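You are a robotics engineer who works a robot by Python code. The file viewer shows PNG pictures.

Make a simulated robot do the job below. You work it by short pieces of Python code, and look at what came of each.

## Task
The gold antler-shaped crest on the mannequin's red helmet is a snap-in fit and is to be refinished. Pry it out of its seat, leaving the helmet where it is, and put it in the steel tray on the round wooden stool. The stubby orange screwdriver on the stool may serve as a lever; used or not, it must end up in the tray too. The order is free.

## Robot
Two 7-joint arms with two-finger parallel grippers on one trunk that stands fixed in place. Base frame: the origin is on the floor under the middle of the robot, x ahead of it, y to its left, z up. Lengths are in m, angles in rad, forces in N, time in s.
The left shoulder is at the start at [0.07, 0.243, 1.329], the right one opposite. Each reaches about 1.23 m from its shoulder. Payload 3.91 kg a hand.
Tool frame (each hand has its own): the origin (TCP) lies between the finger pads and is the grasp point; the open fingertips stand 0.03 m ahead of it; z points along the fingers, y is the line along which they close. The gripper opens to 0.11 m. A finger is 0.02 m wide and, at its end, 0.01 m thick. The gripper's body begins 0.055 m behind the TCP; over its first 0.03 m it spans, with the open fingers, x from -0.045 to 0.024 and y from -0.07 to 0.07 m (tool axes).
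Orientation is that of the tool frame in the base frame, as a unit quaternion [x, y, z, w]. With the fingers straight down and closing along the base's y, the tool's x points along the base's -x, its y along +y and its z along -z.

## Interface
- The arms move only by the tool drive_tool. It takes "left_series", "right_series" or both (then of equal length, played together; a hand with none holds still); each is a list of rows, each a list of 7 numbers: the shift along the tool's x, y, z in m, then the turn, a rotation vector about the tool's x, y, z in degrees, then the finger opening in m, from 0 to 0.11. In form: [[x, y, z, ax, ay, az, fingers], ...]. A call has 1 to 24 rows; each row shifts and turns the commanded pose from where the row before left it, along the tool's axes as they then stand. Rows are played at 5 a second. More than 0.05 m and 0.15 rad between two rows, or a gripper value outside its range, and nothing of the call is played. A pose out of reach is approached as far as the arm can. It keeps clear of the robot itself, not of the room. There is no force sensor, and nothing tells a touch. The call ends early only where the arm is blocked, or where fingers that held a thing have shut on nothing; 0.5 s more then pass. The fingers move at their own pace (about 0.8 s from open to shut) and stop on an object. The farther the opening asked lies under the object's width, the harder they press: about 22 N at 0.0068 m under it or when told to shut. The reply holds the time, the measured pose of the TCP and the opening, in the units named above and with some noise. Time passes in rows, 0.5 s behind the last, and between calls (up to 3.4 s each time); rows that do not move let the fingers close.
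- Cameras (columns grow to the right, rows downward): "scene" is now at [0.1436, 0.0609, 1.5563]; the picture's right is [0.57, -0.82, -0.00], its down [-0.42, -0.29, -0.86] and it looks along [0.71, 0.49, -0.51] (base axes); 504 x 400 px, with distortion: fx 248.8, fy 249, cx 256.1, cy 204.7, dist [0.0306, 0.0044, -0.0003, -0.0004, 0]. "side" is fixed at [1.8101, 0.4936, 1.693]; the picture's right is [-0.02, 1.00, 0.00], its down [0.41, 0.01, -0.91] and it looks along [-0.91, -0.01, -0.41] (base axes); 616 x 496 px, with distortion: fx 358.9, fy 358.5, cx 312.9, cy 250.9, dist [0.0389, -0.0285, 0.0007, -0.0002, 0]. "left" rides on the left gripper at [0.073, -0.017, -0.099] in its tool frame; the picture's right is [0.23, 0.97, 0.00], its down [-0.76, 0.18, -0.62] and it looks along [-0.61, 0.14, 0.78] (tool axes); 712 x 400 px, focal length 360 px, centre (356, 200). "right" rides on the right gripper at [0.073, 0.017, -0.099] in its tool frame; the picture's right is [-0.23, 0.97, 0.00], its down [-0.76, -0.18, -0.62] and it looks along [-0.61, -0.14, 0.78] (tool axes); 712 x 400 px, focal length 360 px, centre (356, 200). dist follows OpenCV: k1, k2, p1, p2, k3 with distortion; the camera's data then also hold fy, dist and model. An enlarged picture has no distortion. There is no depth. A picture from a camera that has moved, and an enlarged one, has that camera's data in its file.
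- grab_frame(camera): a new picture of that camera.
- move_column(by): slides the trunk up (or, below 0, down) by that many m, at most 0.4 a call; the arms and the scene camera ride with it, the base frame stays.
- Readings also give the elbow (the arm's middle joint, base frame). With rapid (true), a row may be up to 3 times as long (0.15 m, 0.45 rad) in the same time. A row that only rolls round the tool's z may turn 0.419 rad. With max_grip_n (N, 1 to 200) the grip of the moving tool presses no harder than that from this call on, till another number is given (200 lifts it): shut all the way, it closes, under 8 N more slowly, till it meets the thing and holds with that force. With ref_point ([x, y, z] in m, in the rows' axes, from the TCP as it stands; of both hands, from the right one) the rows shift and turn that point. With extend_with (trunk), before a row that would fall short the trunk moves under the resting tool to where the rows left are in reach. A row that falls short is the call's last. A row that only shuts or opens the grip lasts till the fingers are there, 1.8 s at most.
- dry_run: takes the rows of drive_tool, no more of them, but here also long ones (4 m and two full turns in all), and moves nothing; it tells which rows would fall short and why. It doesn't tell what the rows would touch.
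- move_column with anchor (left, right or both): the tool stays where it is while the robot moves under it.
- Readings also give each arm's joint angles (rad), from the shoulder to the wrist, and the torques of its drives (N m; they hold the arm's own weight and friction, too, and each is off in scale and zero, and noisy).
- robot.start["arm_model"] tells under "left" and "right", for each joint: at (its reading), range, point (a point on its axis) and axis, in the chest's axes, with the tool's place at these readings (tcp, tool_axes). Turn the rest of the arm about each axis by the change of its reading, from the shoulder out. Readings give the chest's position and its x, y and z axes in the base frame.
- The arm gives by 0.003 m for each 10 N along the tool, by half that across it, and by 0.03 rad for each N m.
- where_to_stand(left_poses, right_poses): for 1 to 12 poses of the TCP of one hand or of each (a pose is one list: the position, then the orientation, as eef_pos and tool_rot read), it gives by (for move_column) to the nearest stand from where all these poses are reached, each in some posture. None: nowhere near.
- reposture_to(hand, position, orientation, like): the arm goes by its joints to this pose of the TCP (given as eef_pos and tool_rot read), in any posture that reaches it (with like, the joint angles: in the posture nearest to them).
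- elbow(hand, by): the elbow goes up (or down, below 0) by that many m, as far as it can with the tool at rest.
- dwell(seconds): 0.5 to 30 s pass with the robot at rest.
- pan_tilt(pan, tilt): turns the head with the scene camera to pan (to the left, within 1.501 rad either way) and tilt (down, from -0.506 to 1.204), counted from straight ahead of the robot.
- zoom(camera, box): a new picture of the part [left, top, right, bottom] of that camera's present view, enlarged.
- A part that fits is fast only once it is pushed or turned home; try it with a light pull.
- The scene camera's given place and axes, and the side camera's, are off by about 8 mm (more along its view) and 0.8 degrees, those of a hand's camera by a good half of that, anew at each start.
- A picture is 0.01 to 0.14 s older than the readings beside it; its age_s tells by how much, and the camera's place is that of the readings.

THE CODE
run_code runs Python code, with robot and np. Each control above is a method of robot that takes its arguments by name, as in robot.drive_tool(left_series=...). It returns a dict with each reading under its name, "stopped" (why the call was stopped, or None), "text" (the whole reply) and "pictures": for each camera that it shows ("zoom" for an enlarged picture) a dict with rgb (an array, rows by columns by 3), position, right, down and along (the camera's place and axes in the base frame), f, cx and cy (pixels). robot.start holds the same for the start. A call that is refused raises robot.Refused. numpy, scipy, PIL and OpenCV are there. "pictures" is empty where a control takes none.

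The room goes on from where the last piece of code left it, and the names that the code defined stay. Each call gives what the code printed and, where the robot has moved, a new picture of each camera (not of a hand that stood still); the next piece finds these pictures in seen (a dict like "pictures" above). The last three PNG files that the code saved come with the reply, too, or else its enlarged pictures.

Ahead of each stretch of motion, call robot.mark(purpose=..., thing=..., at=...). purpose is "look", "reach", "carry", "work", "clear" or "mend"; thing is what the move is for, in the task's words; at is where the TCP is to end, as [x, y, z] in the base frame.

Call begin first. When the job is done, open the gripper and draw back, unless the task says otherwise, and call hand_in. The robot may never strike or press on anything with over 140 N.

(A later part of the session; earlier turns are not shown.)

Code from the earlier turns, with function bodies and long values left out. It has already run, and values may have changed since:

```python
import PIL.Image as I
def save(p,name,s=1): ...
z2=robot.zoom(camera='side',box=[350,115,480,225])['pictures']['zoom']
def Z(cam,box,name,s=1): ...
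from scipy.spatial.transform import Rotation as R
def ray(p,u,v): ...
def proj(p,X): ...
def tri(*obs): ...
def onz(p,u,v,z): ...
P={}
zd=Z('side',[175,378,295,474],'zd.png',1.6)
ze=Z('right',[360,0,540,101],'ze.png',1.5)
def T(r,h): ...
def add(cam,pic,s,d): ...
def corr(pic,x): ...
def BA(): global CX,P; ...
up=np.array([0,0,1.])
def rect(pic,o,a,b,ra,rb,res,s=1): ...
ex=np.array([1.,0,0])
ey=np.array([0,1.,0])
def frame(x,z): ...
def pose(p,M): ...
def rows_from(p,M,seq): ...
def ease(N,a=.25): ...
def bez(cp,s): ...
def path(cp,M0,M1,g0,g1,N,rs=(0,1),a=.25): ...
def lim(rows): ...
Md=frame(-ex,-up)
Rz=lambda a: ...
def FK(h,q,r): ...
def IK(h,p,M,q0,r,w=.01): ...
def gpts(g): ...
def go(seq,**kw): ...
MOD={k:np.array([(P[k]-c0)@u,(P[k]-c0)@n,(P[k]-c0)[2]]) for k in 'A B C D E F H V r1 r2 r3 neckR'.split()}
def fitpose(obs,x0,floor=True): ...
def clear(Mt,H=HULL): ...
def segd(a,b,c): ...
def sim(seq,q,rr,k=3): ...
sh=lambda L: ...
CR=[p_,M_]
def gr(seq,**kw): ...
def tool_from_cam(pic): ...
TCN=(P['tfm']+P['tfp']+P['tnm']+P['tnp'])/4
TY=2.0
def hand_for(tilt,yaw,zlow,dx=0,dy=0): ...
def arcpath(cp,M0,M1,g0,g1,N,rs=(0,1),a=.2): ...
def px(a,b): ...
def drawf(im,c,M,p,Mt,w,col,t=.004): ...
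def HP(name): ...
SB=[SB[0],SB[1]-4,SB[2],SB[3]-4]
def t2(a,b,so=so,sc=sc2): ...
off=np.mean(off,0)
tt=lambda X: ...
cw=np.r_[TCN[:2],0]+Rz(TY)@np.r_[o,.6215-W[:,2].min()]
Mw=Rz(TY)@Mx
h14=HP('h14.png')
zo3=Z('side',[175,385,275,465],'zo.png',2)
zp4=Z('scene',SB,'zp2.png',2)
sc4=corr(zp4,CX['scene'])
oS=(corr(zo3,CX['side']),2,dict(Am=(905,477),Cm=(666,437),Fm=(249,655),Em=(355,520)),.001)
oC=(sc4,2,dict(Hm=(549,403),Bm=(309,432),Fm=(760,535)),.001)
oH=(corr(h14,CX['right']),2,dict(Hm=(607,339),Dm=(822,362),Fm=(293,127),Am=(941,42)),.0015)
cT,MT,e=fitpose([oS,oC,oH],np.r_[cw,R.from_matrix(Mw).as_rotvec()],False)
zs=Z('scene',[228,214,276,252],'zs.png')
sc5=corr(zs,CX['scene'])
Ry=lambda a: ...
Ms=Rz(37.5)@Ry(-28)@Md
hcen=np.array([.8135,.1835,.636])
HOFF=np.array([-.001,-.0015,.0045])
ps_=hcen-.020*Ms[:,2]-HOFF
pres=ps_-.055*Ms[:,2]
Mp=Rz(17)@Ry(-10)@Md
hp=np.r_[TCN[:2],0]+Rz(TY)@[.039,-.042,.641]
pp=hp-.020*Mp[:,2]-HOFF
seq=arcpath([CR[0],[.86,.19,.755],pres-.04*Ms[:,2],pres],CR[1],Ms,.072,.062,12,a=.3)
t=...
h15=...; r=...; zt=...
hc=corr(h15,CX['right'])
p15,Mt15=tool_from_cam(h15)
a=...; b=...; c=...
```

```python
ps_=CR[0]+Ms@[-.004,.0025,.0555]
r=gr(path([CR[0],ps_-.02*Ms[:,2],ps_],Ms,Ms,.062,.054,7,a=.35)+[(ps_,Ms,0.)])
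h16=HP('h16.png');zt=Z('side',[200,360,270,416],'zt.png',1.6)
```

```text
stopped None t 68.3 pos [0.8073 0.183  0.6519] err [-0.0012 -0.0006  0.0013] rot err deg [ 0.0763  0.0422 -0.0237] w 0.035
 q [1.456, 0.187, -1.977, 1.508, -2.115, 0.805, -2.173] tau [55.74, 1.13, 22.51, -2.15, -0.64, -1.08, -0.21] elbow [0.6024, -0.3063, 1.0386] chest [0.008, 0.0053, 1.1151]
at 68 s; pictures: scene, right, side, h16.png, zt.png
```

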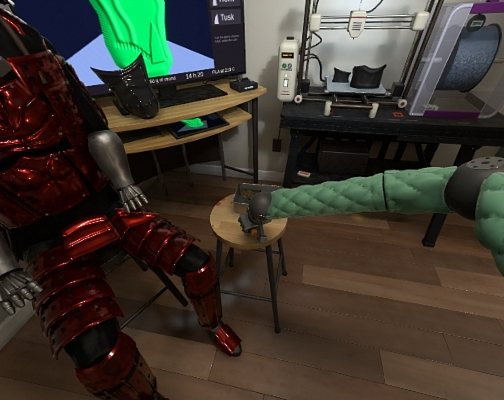

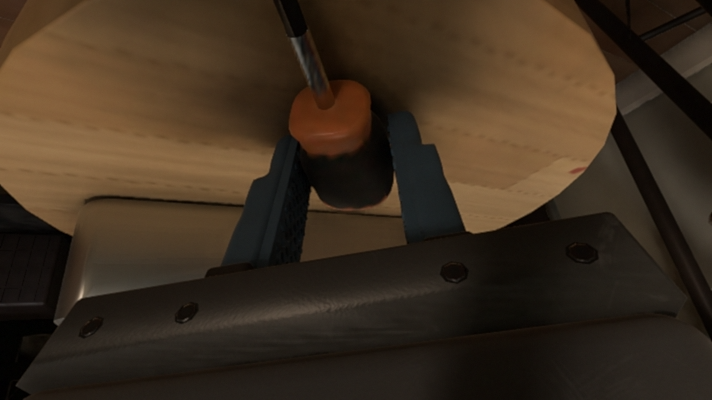

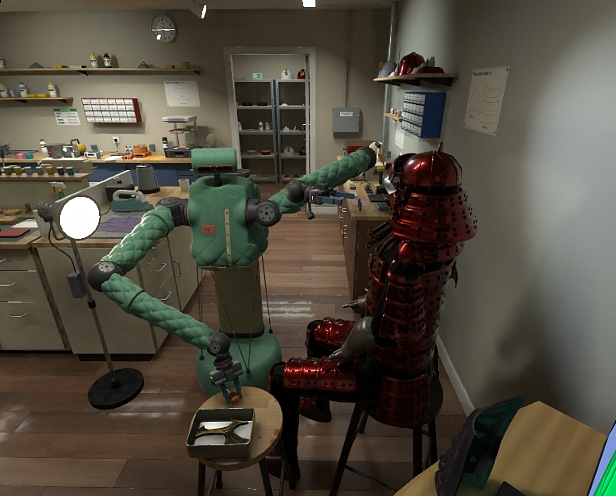

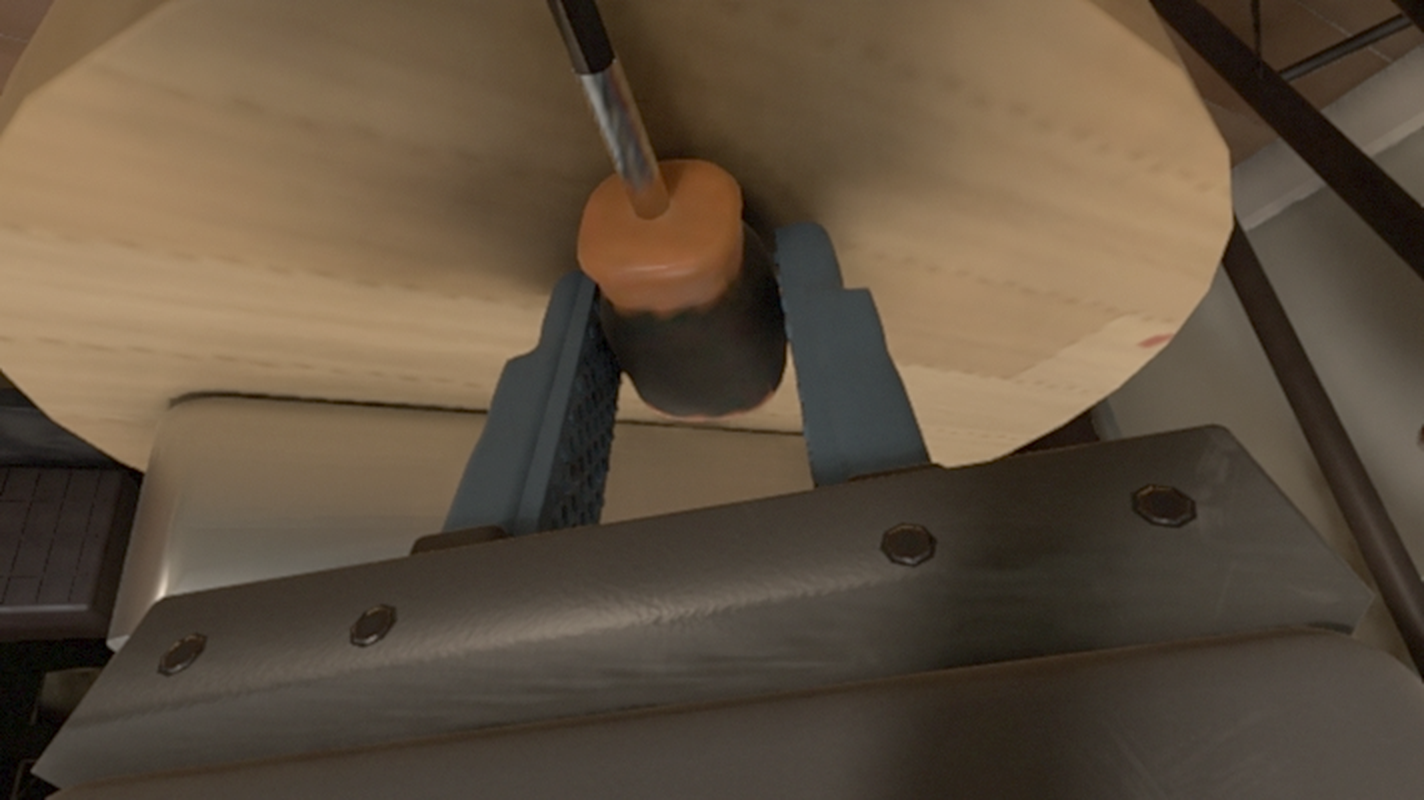

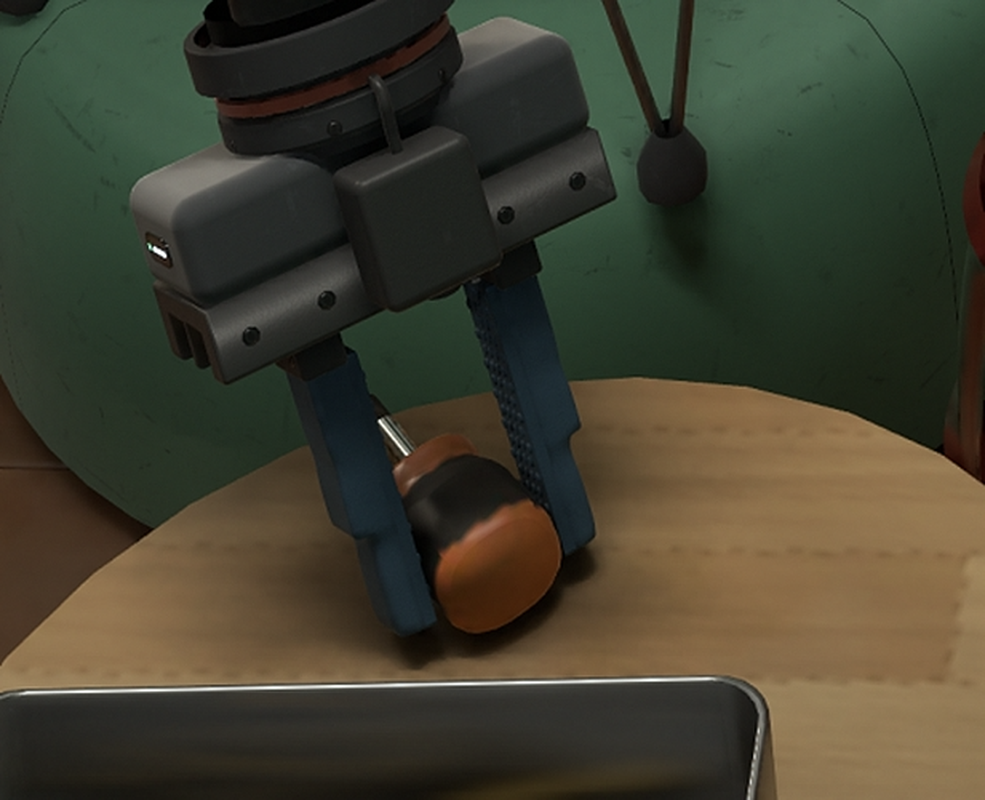

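```python
hin=Ms.T@(np.array([.8145,.184,.636])-ps_);print(hin)
hp=np.r_[TCN[:2],0]+Rz(TY)@[.039,-.041,.6405];pp=hp-Mp@hin;print(pp)
ph=pp+.058*up
seq=arcpath([CR[0],CR[0]+[-.01,0,.12],ph+[-.06,0,.05],ph],Ms,Mp,0,0,16,rs=(.1,1),a=.3)
for p_,M_,g in seq[2::2]:print(p_+M_@hin)
robot.mark(purpose='carry',thing='stubby orange screwdriver',at=[float(v) for v in pp])
r=gr(seq);h17=HP('h17.png');zo4=Z('side',[175,385,275,465],'zo.png',2);zp5=Z('scene',SB,'zp2.png',2)
```

```text
[ 0.0024 -0.0033  0.0152]
[1.008  0.1465 0.6559]
[0.8155 0.1831 0.6654]
[0.8313 0.1777 0.7021]
[0.8653 0.1687 0.7255]
[0.906  0.1592 0.7325]
[0.9474 0.1509 0.7279]
[0.9851 0.1452 0.7144]
[1.0066 0.1435 0.7007]
stopped None t 72.0 pos [1.0064 0.1439 0.7158] err [-0.0016 -0.0026  0.0019] rot err deg [ 0.0023 -0.0954  0.0236] w 0.035
 q [1.447, -0.033, -1.831, 0.763, -1.567, 1.141, -2.608] tau [63.33, -2.09, 15.62, -6.19, -0.33, -0.77, -0.08] elbow [0.6065, -0.1897, 1.0406] chest [0.0108, 0.0052, 1.1152]
at 72 s; pictures: scene, right, side, h17.png, zo.png, zp2.png
```

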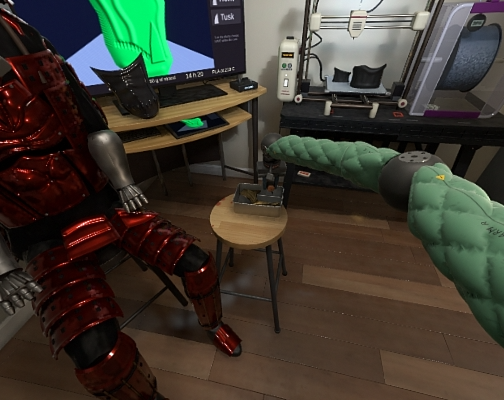

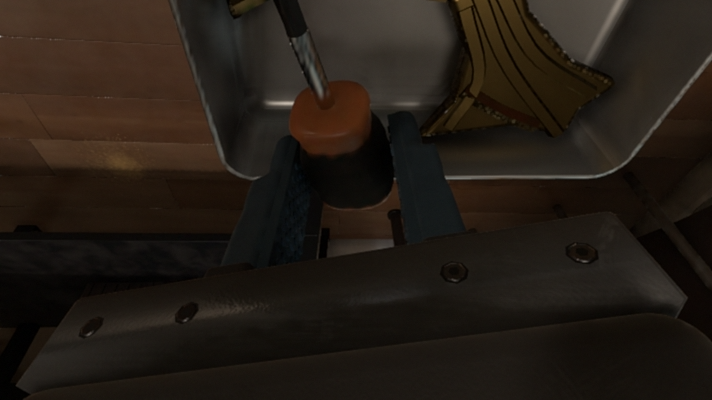

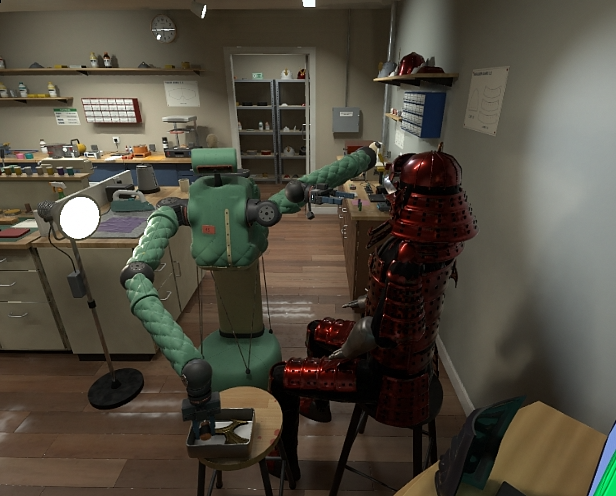

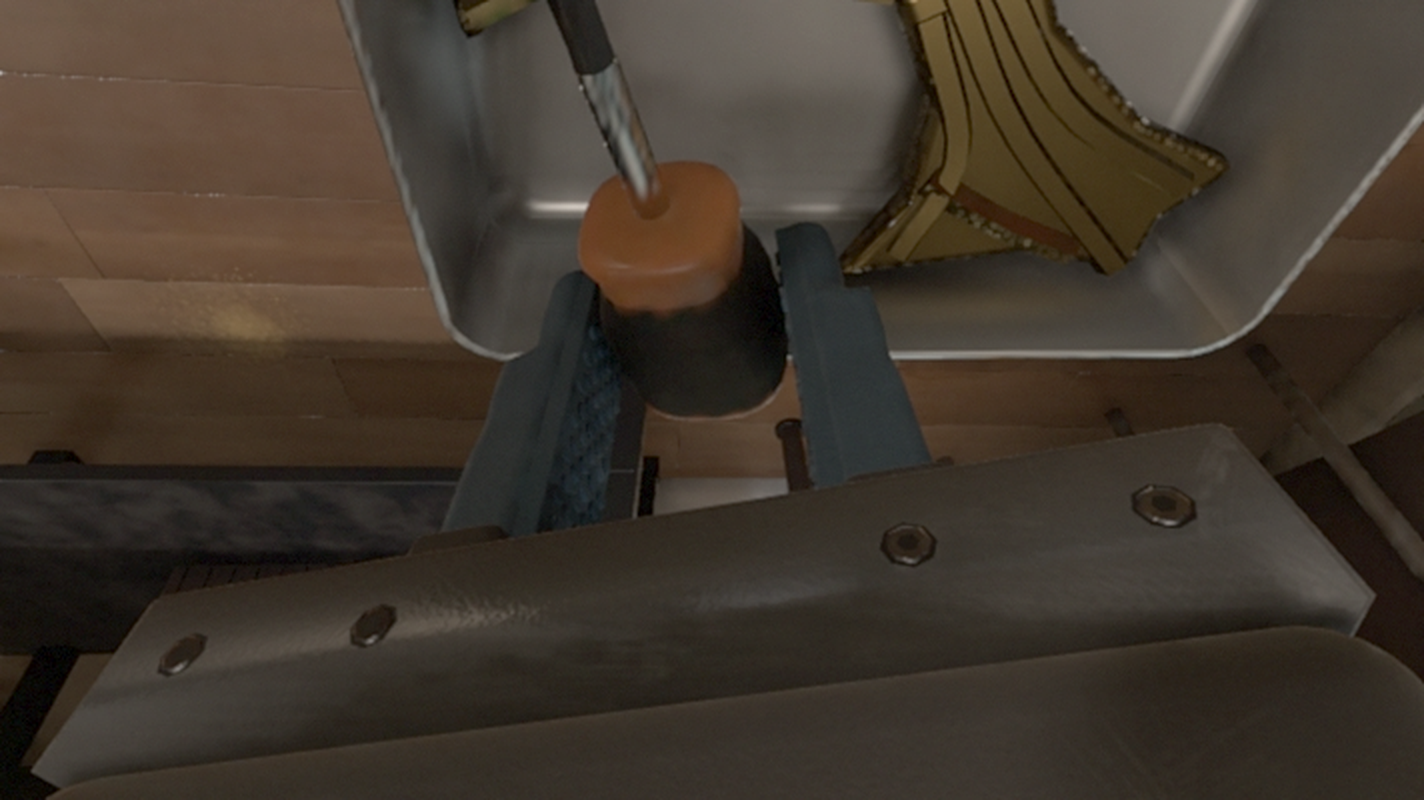

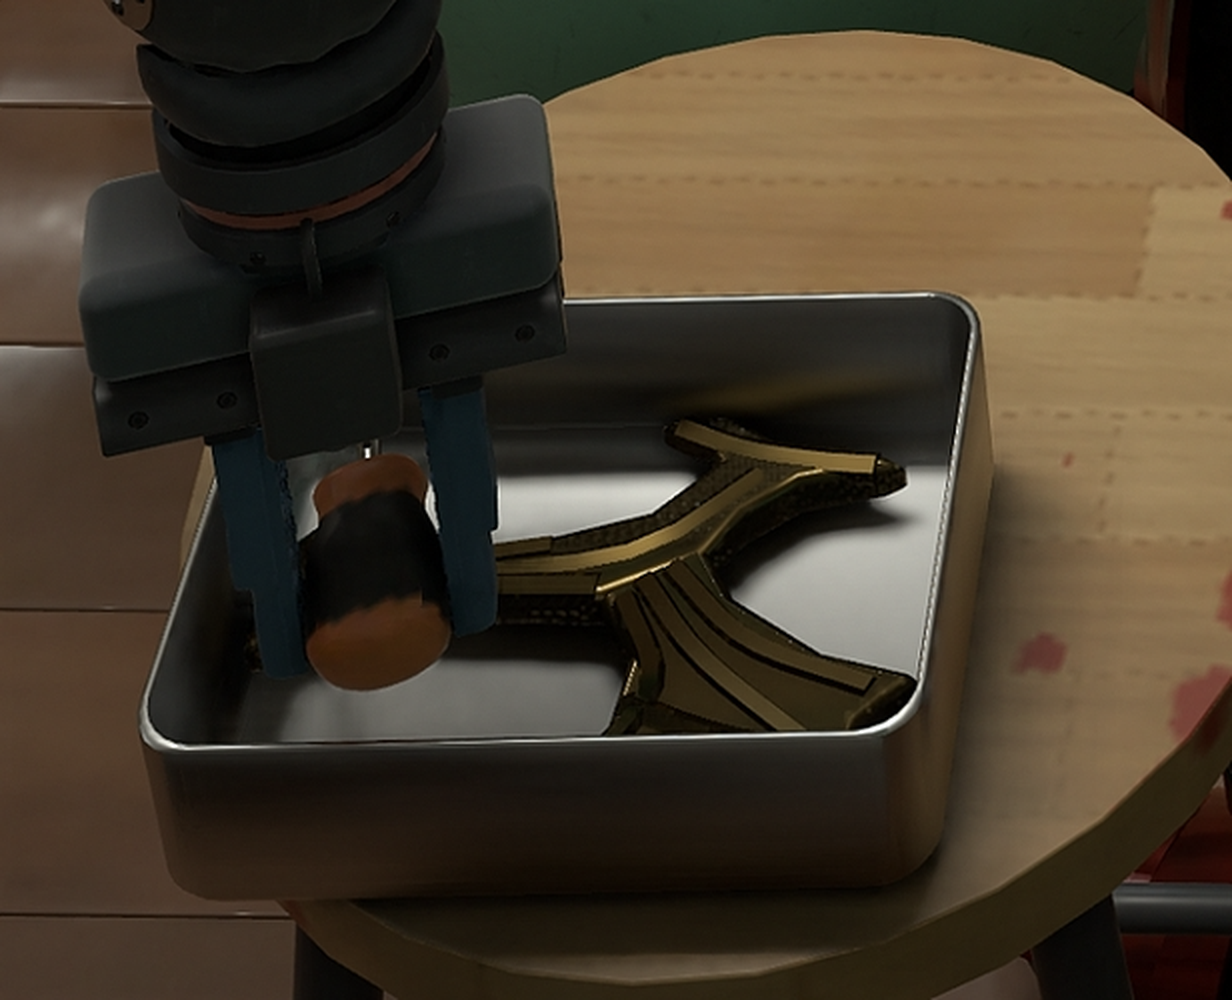

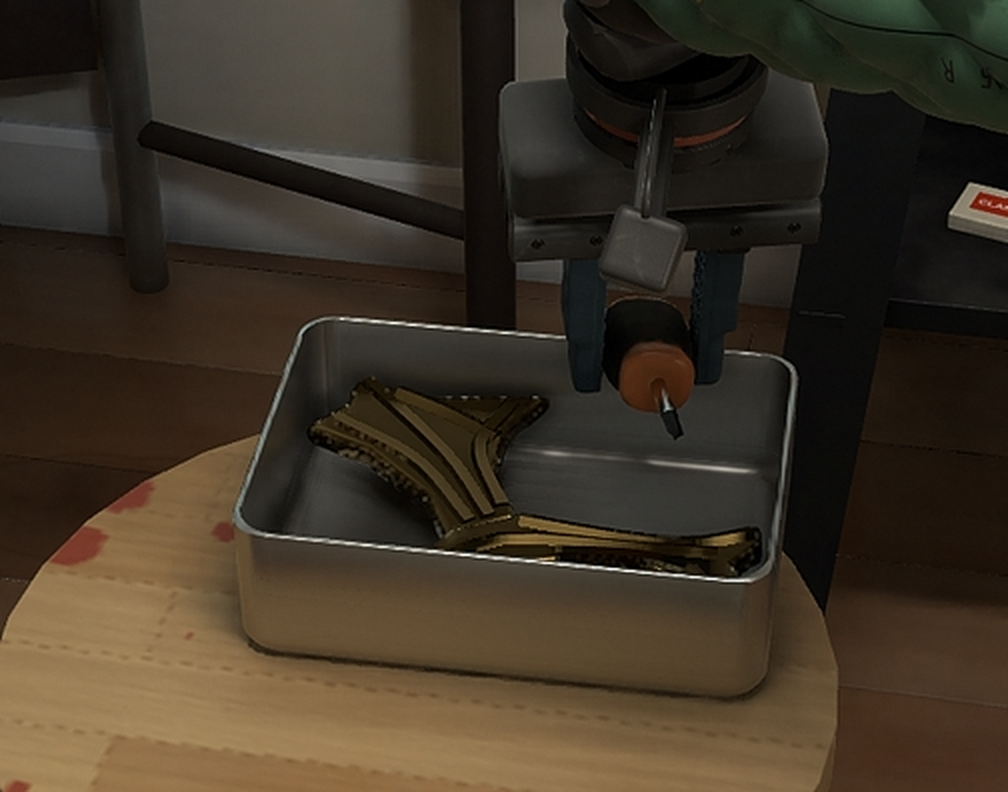

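```python
pp2=pp+[.001,0,0]
r=gr(path([CR[0],pp2],Mp,Mp,0,0,8,a=.35));h18=HP('h18.png');zo4=Z('side',[175,385,275,465],'zo.png',2);zp5=Z('scene',SB,'zp2.png',2)
```

```text
stopped None t 73.9 pos [1.0075 0.1447 0.66  ] err [-0.0015 -0.0018  0.0041] rot err deg [ 0.0262 -0.3196 -0.0922] w 0.035
 q [1.379, -0.075, -1.84, 0.663, -1.58, 1.094, -2.653] tau [60.23, -1.77, 13.06, -5.04, -0.26, -0.44, -0.07] elbow [0.5953, -0.1646, 1.0032] chest [0.0103, 0.0054, 1.1153]
at 74 s; pictures: scene, right, side, h18.png, zo.png, zp2.png
```

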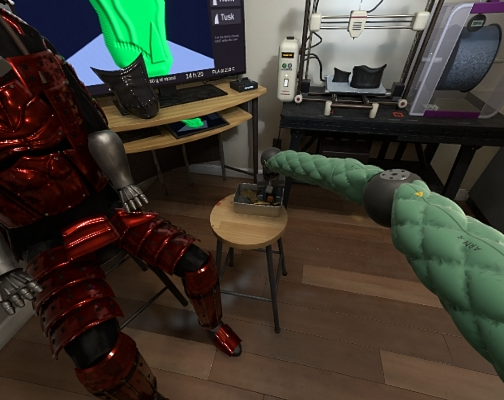

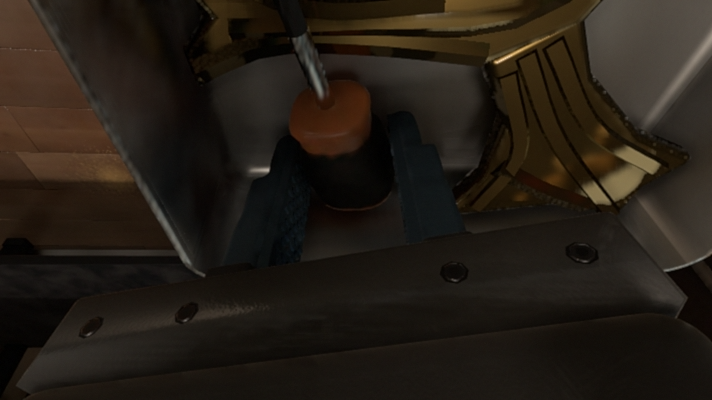

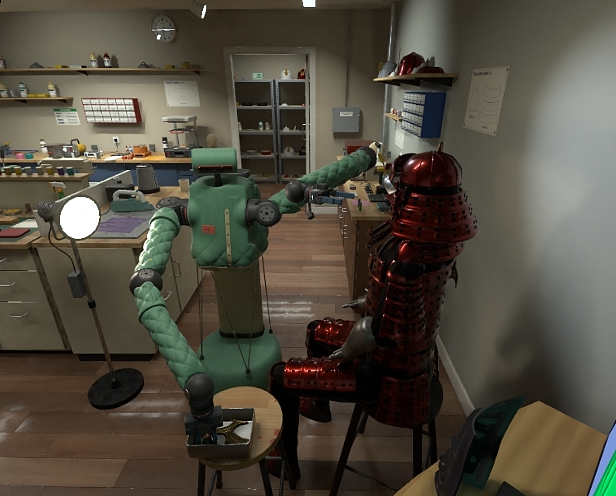

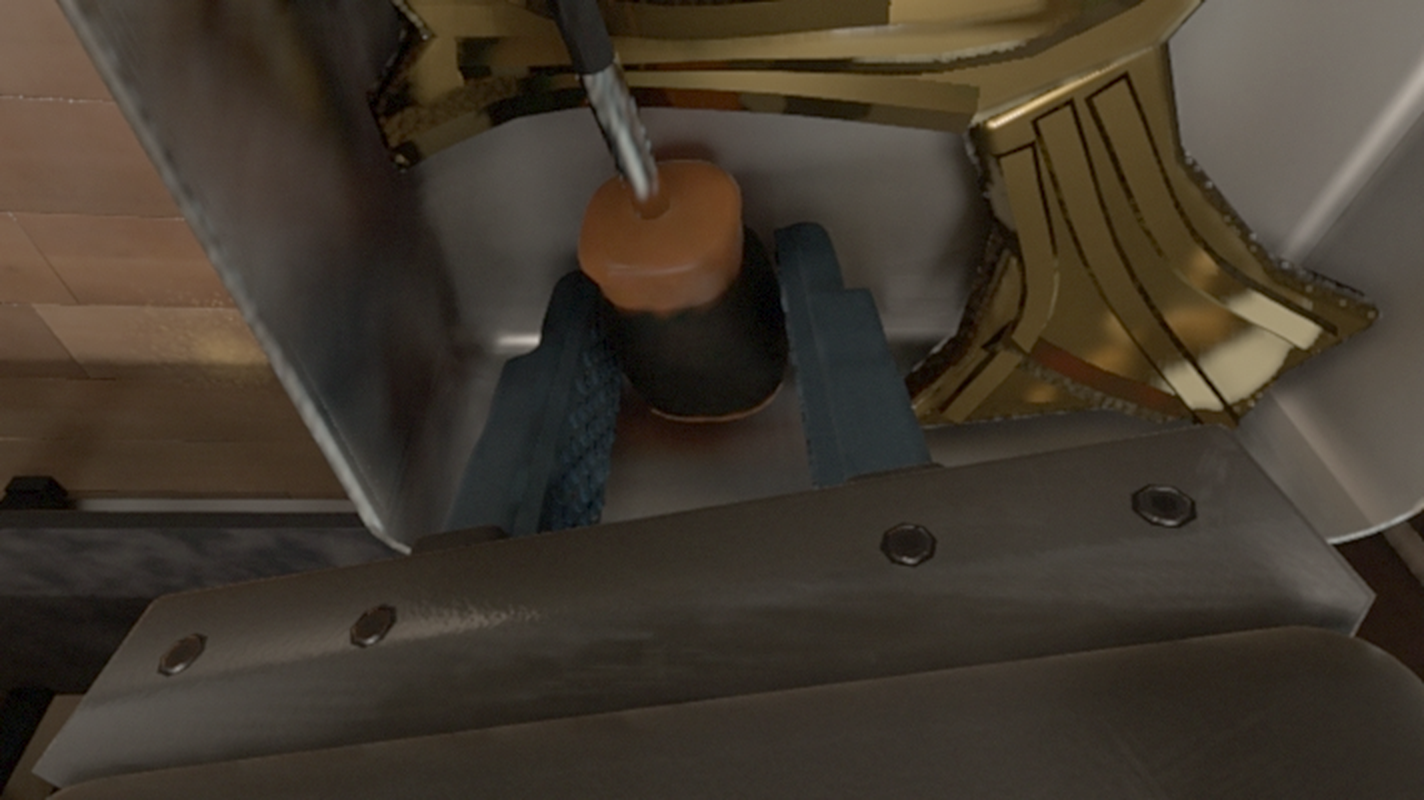

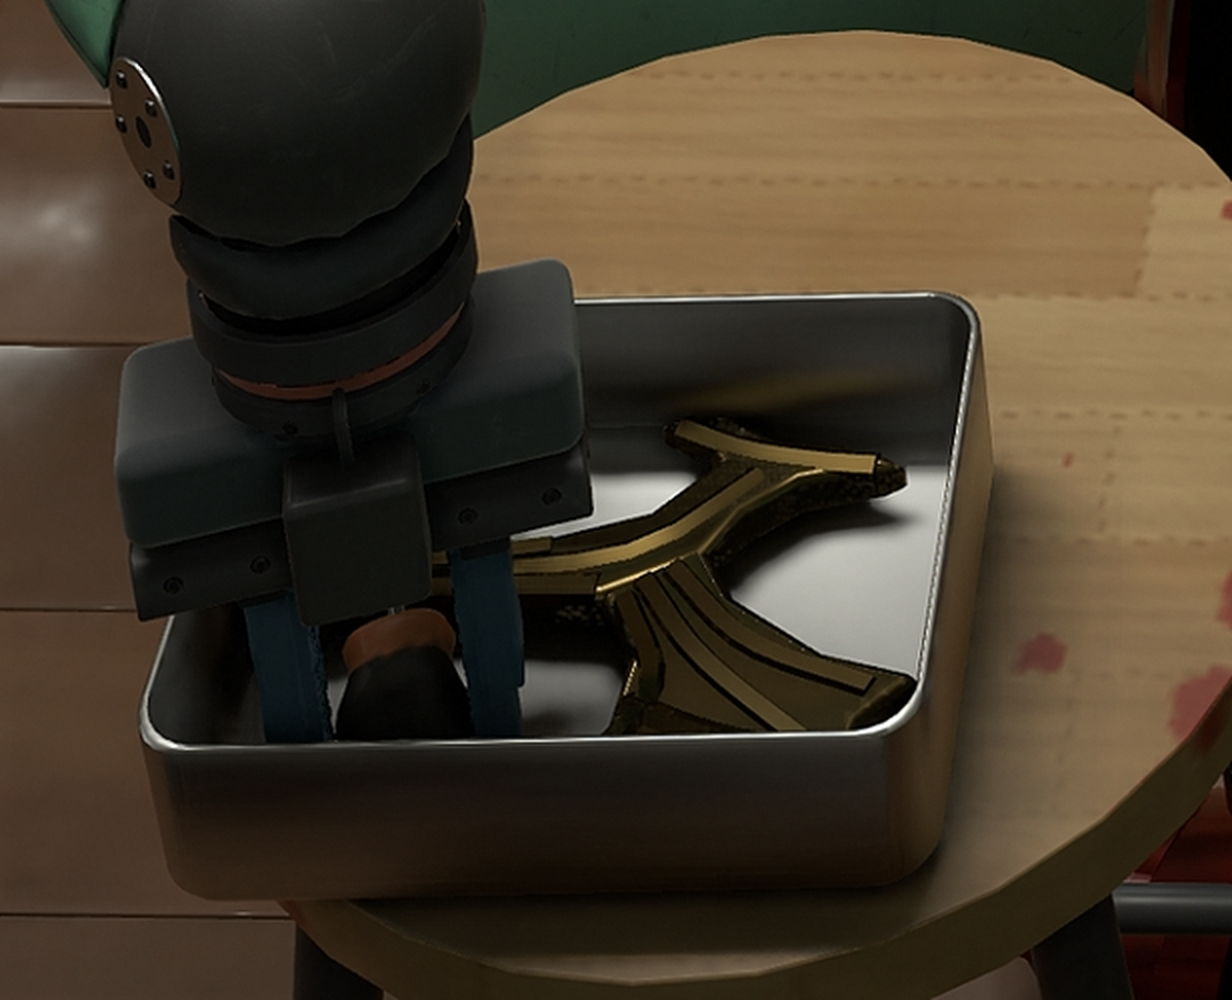

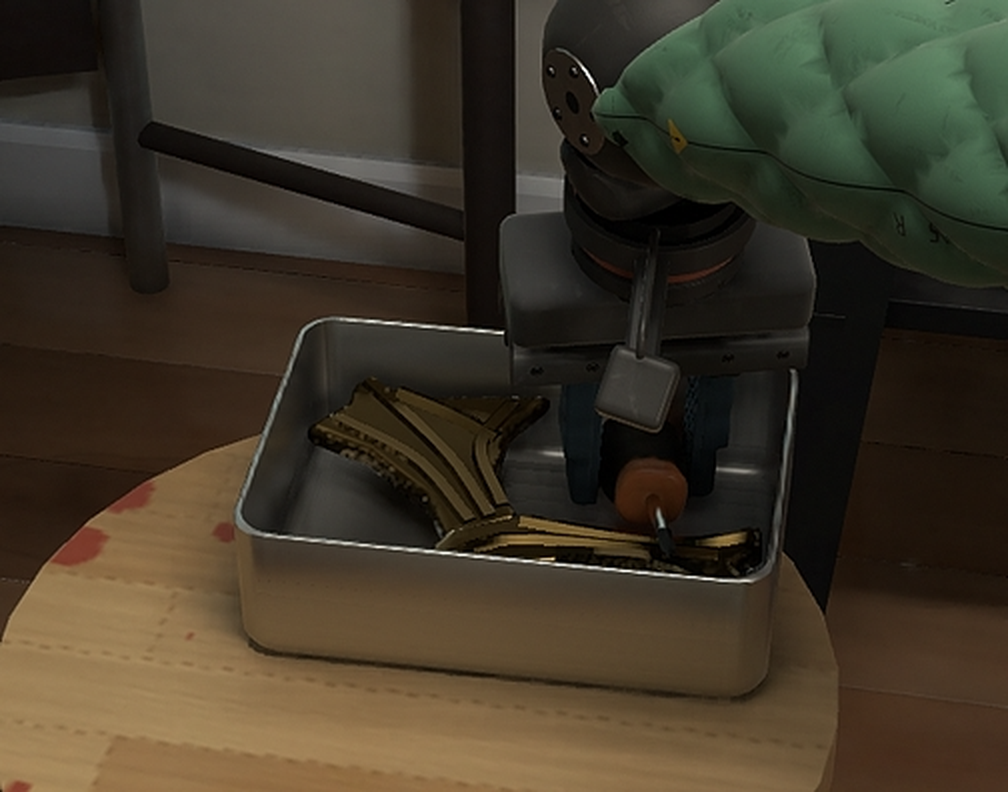

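```python
pe=CR[0]+[-.10,-.05,.19]
robot.mark(purpose='clear',thing='stubby orange screwdriver',at=[float(v) for v in pe])
pu=CR[0]+.001*up
seq=arcpath([pu,pu-.13*Mp[:,2],pe],Mp,Mp,0,0,11,a=.35)
seq=[(pu,Mp,.046)]*2+[(p,M,.046 if p[2]<.76 else .11) for p,M,g in seq]
r=gr(seq)
zo5=Z('side',[175,385,275,465],'zo.png',2);h19=HP('h19.png')
zh2=Z('side',[350,115,480,225],'zh2.png')
I.fromarray(np.hstack([z2['rgb'],zh2['rgb']])).save('zh2.png')
```

```text
stopped None t 76.8 pos [0.9079 0.0959 0.8486] err [-0.0011 -0.0006  0.0027] rot err deg [ 0.2351 -0.173  -0.1105] w 0.1101
 q [1.649, 0.229, -1.838, 1.332, -1.576, 1.22, -2.321] tau [62.39, 1.87, 20.47, -5.42, -0.35, -0.67, 0.0] elbow [0.6036, -0.3293, 1.148] chest [0.0085, 0.004, 1.1157]
at 77 s; pictures: scene, right, side, zo.png, h19.png, zh2.png
```

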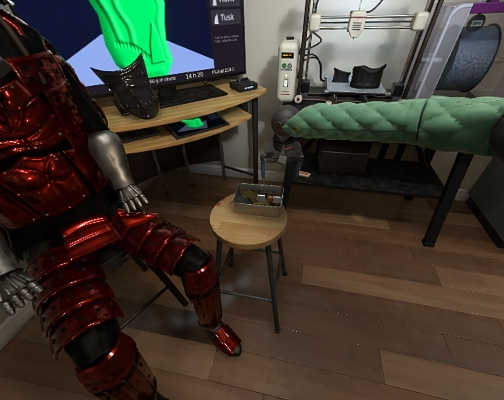

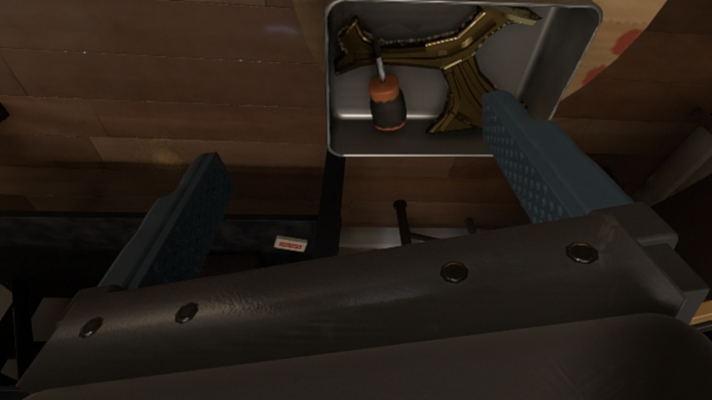

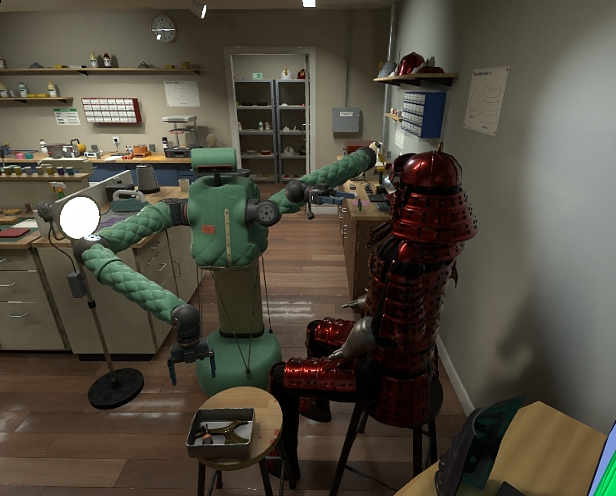

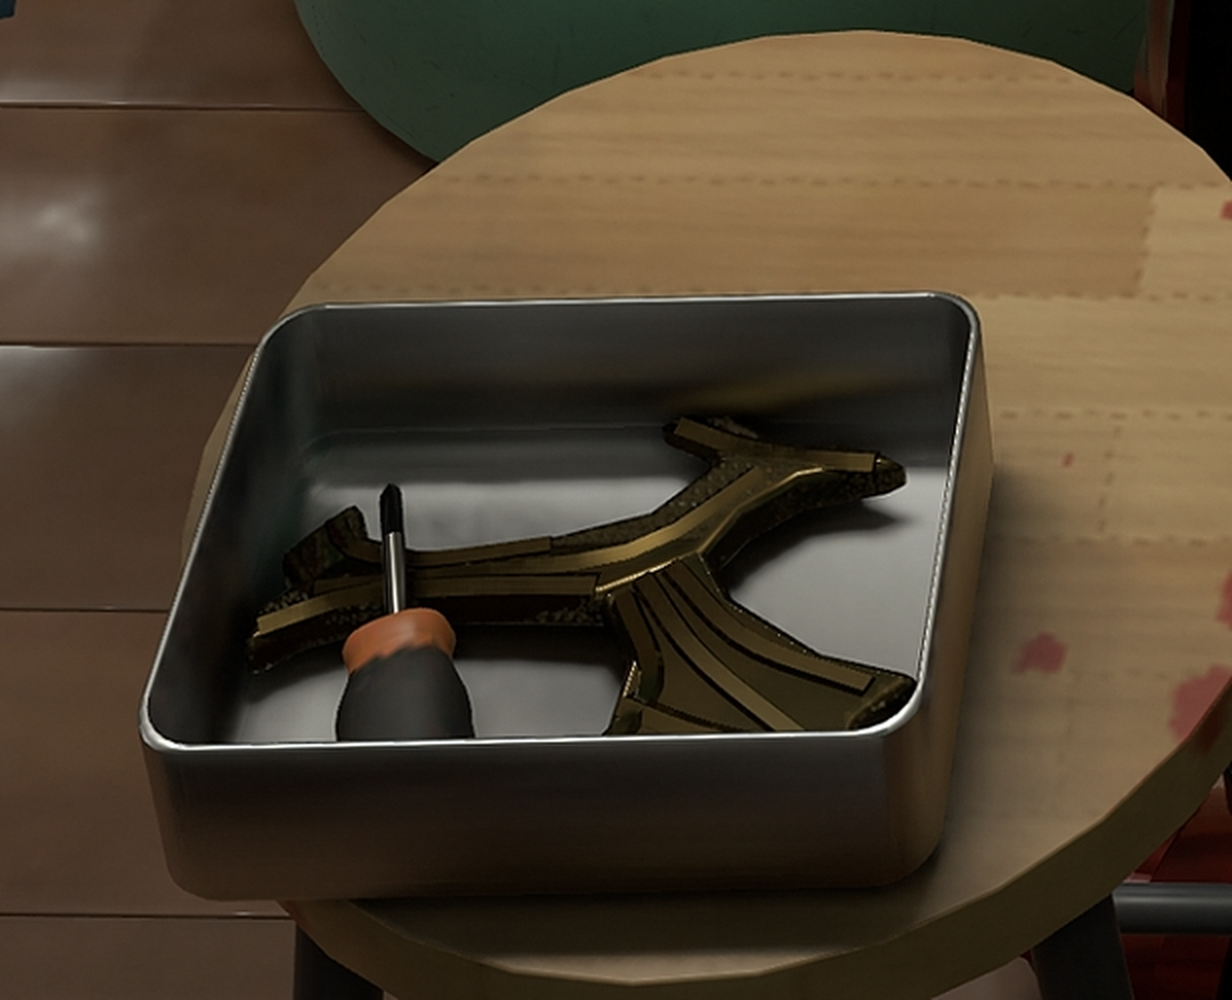

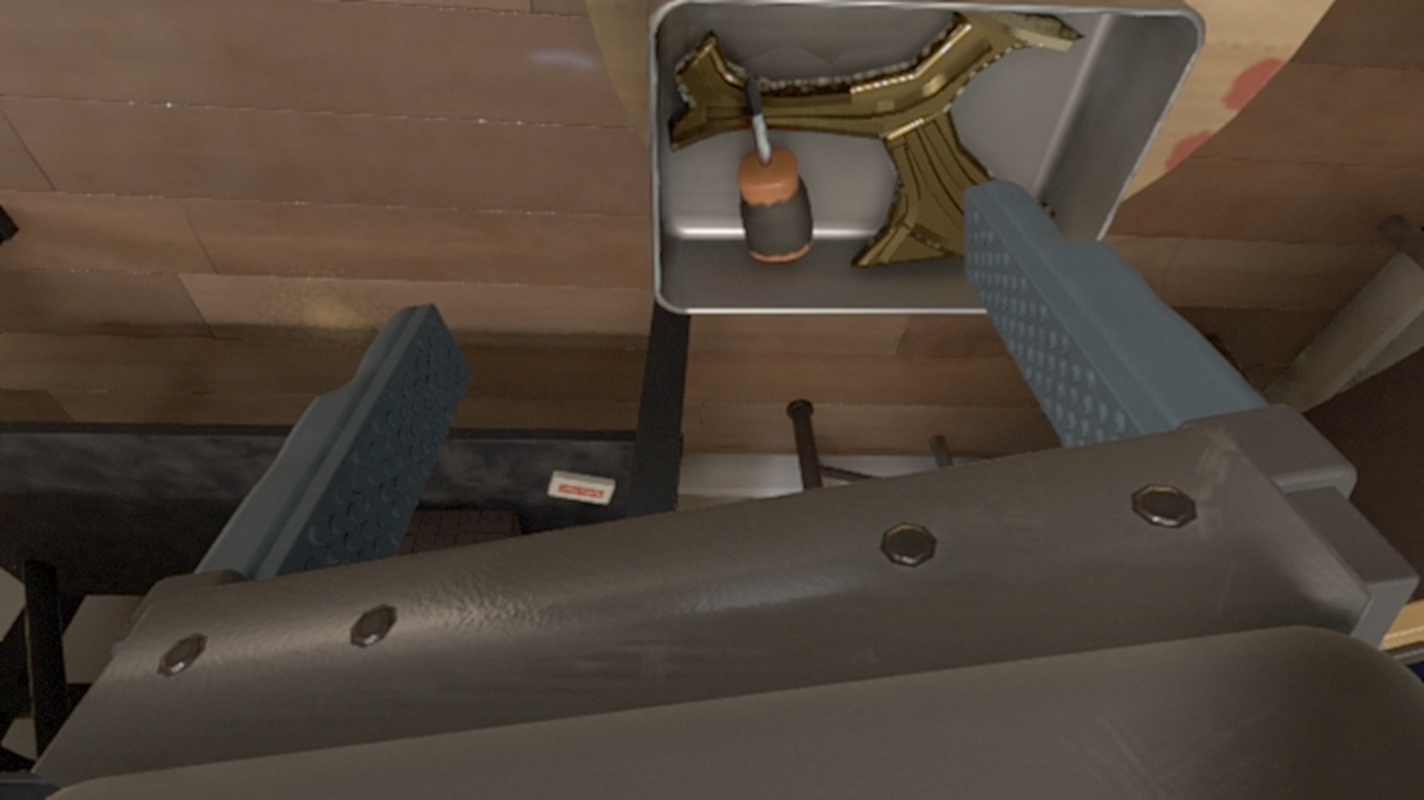

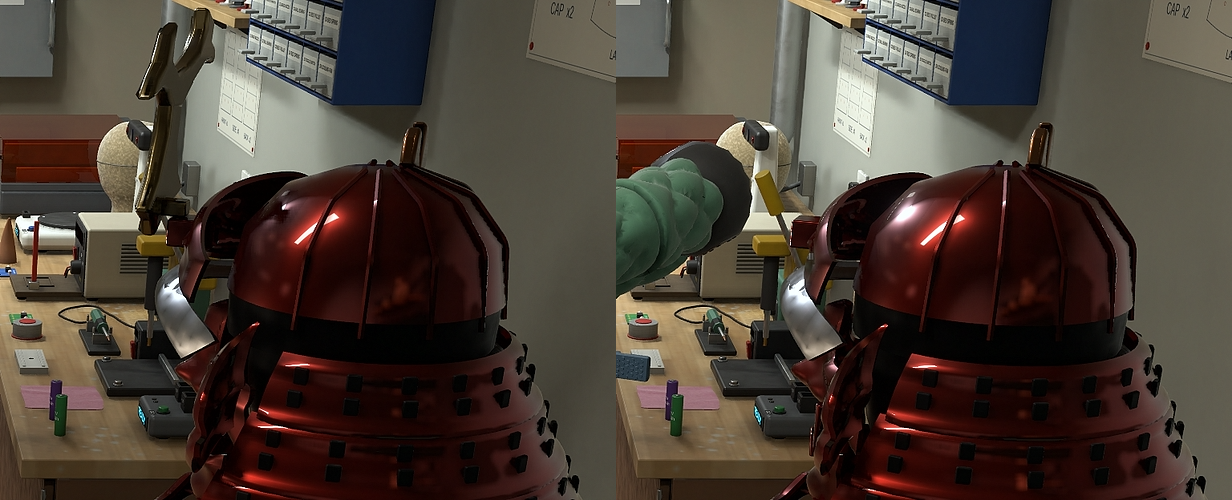

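Request:
hand_in()

```text
Handed in.
```

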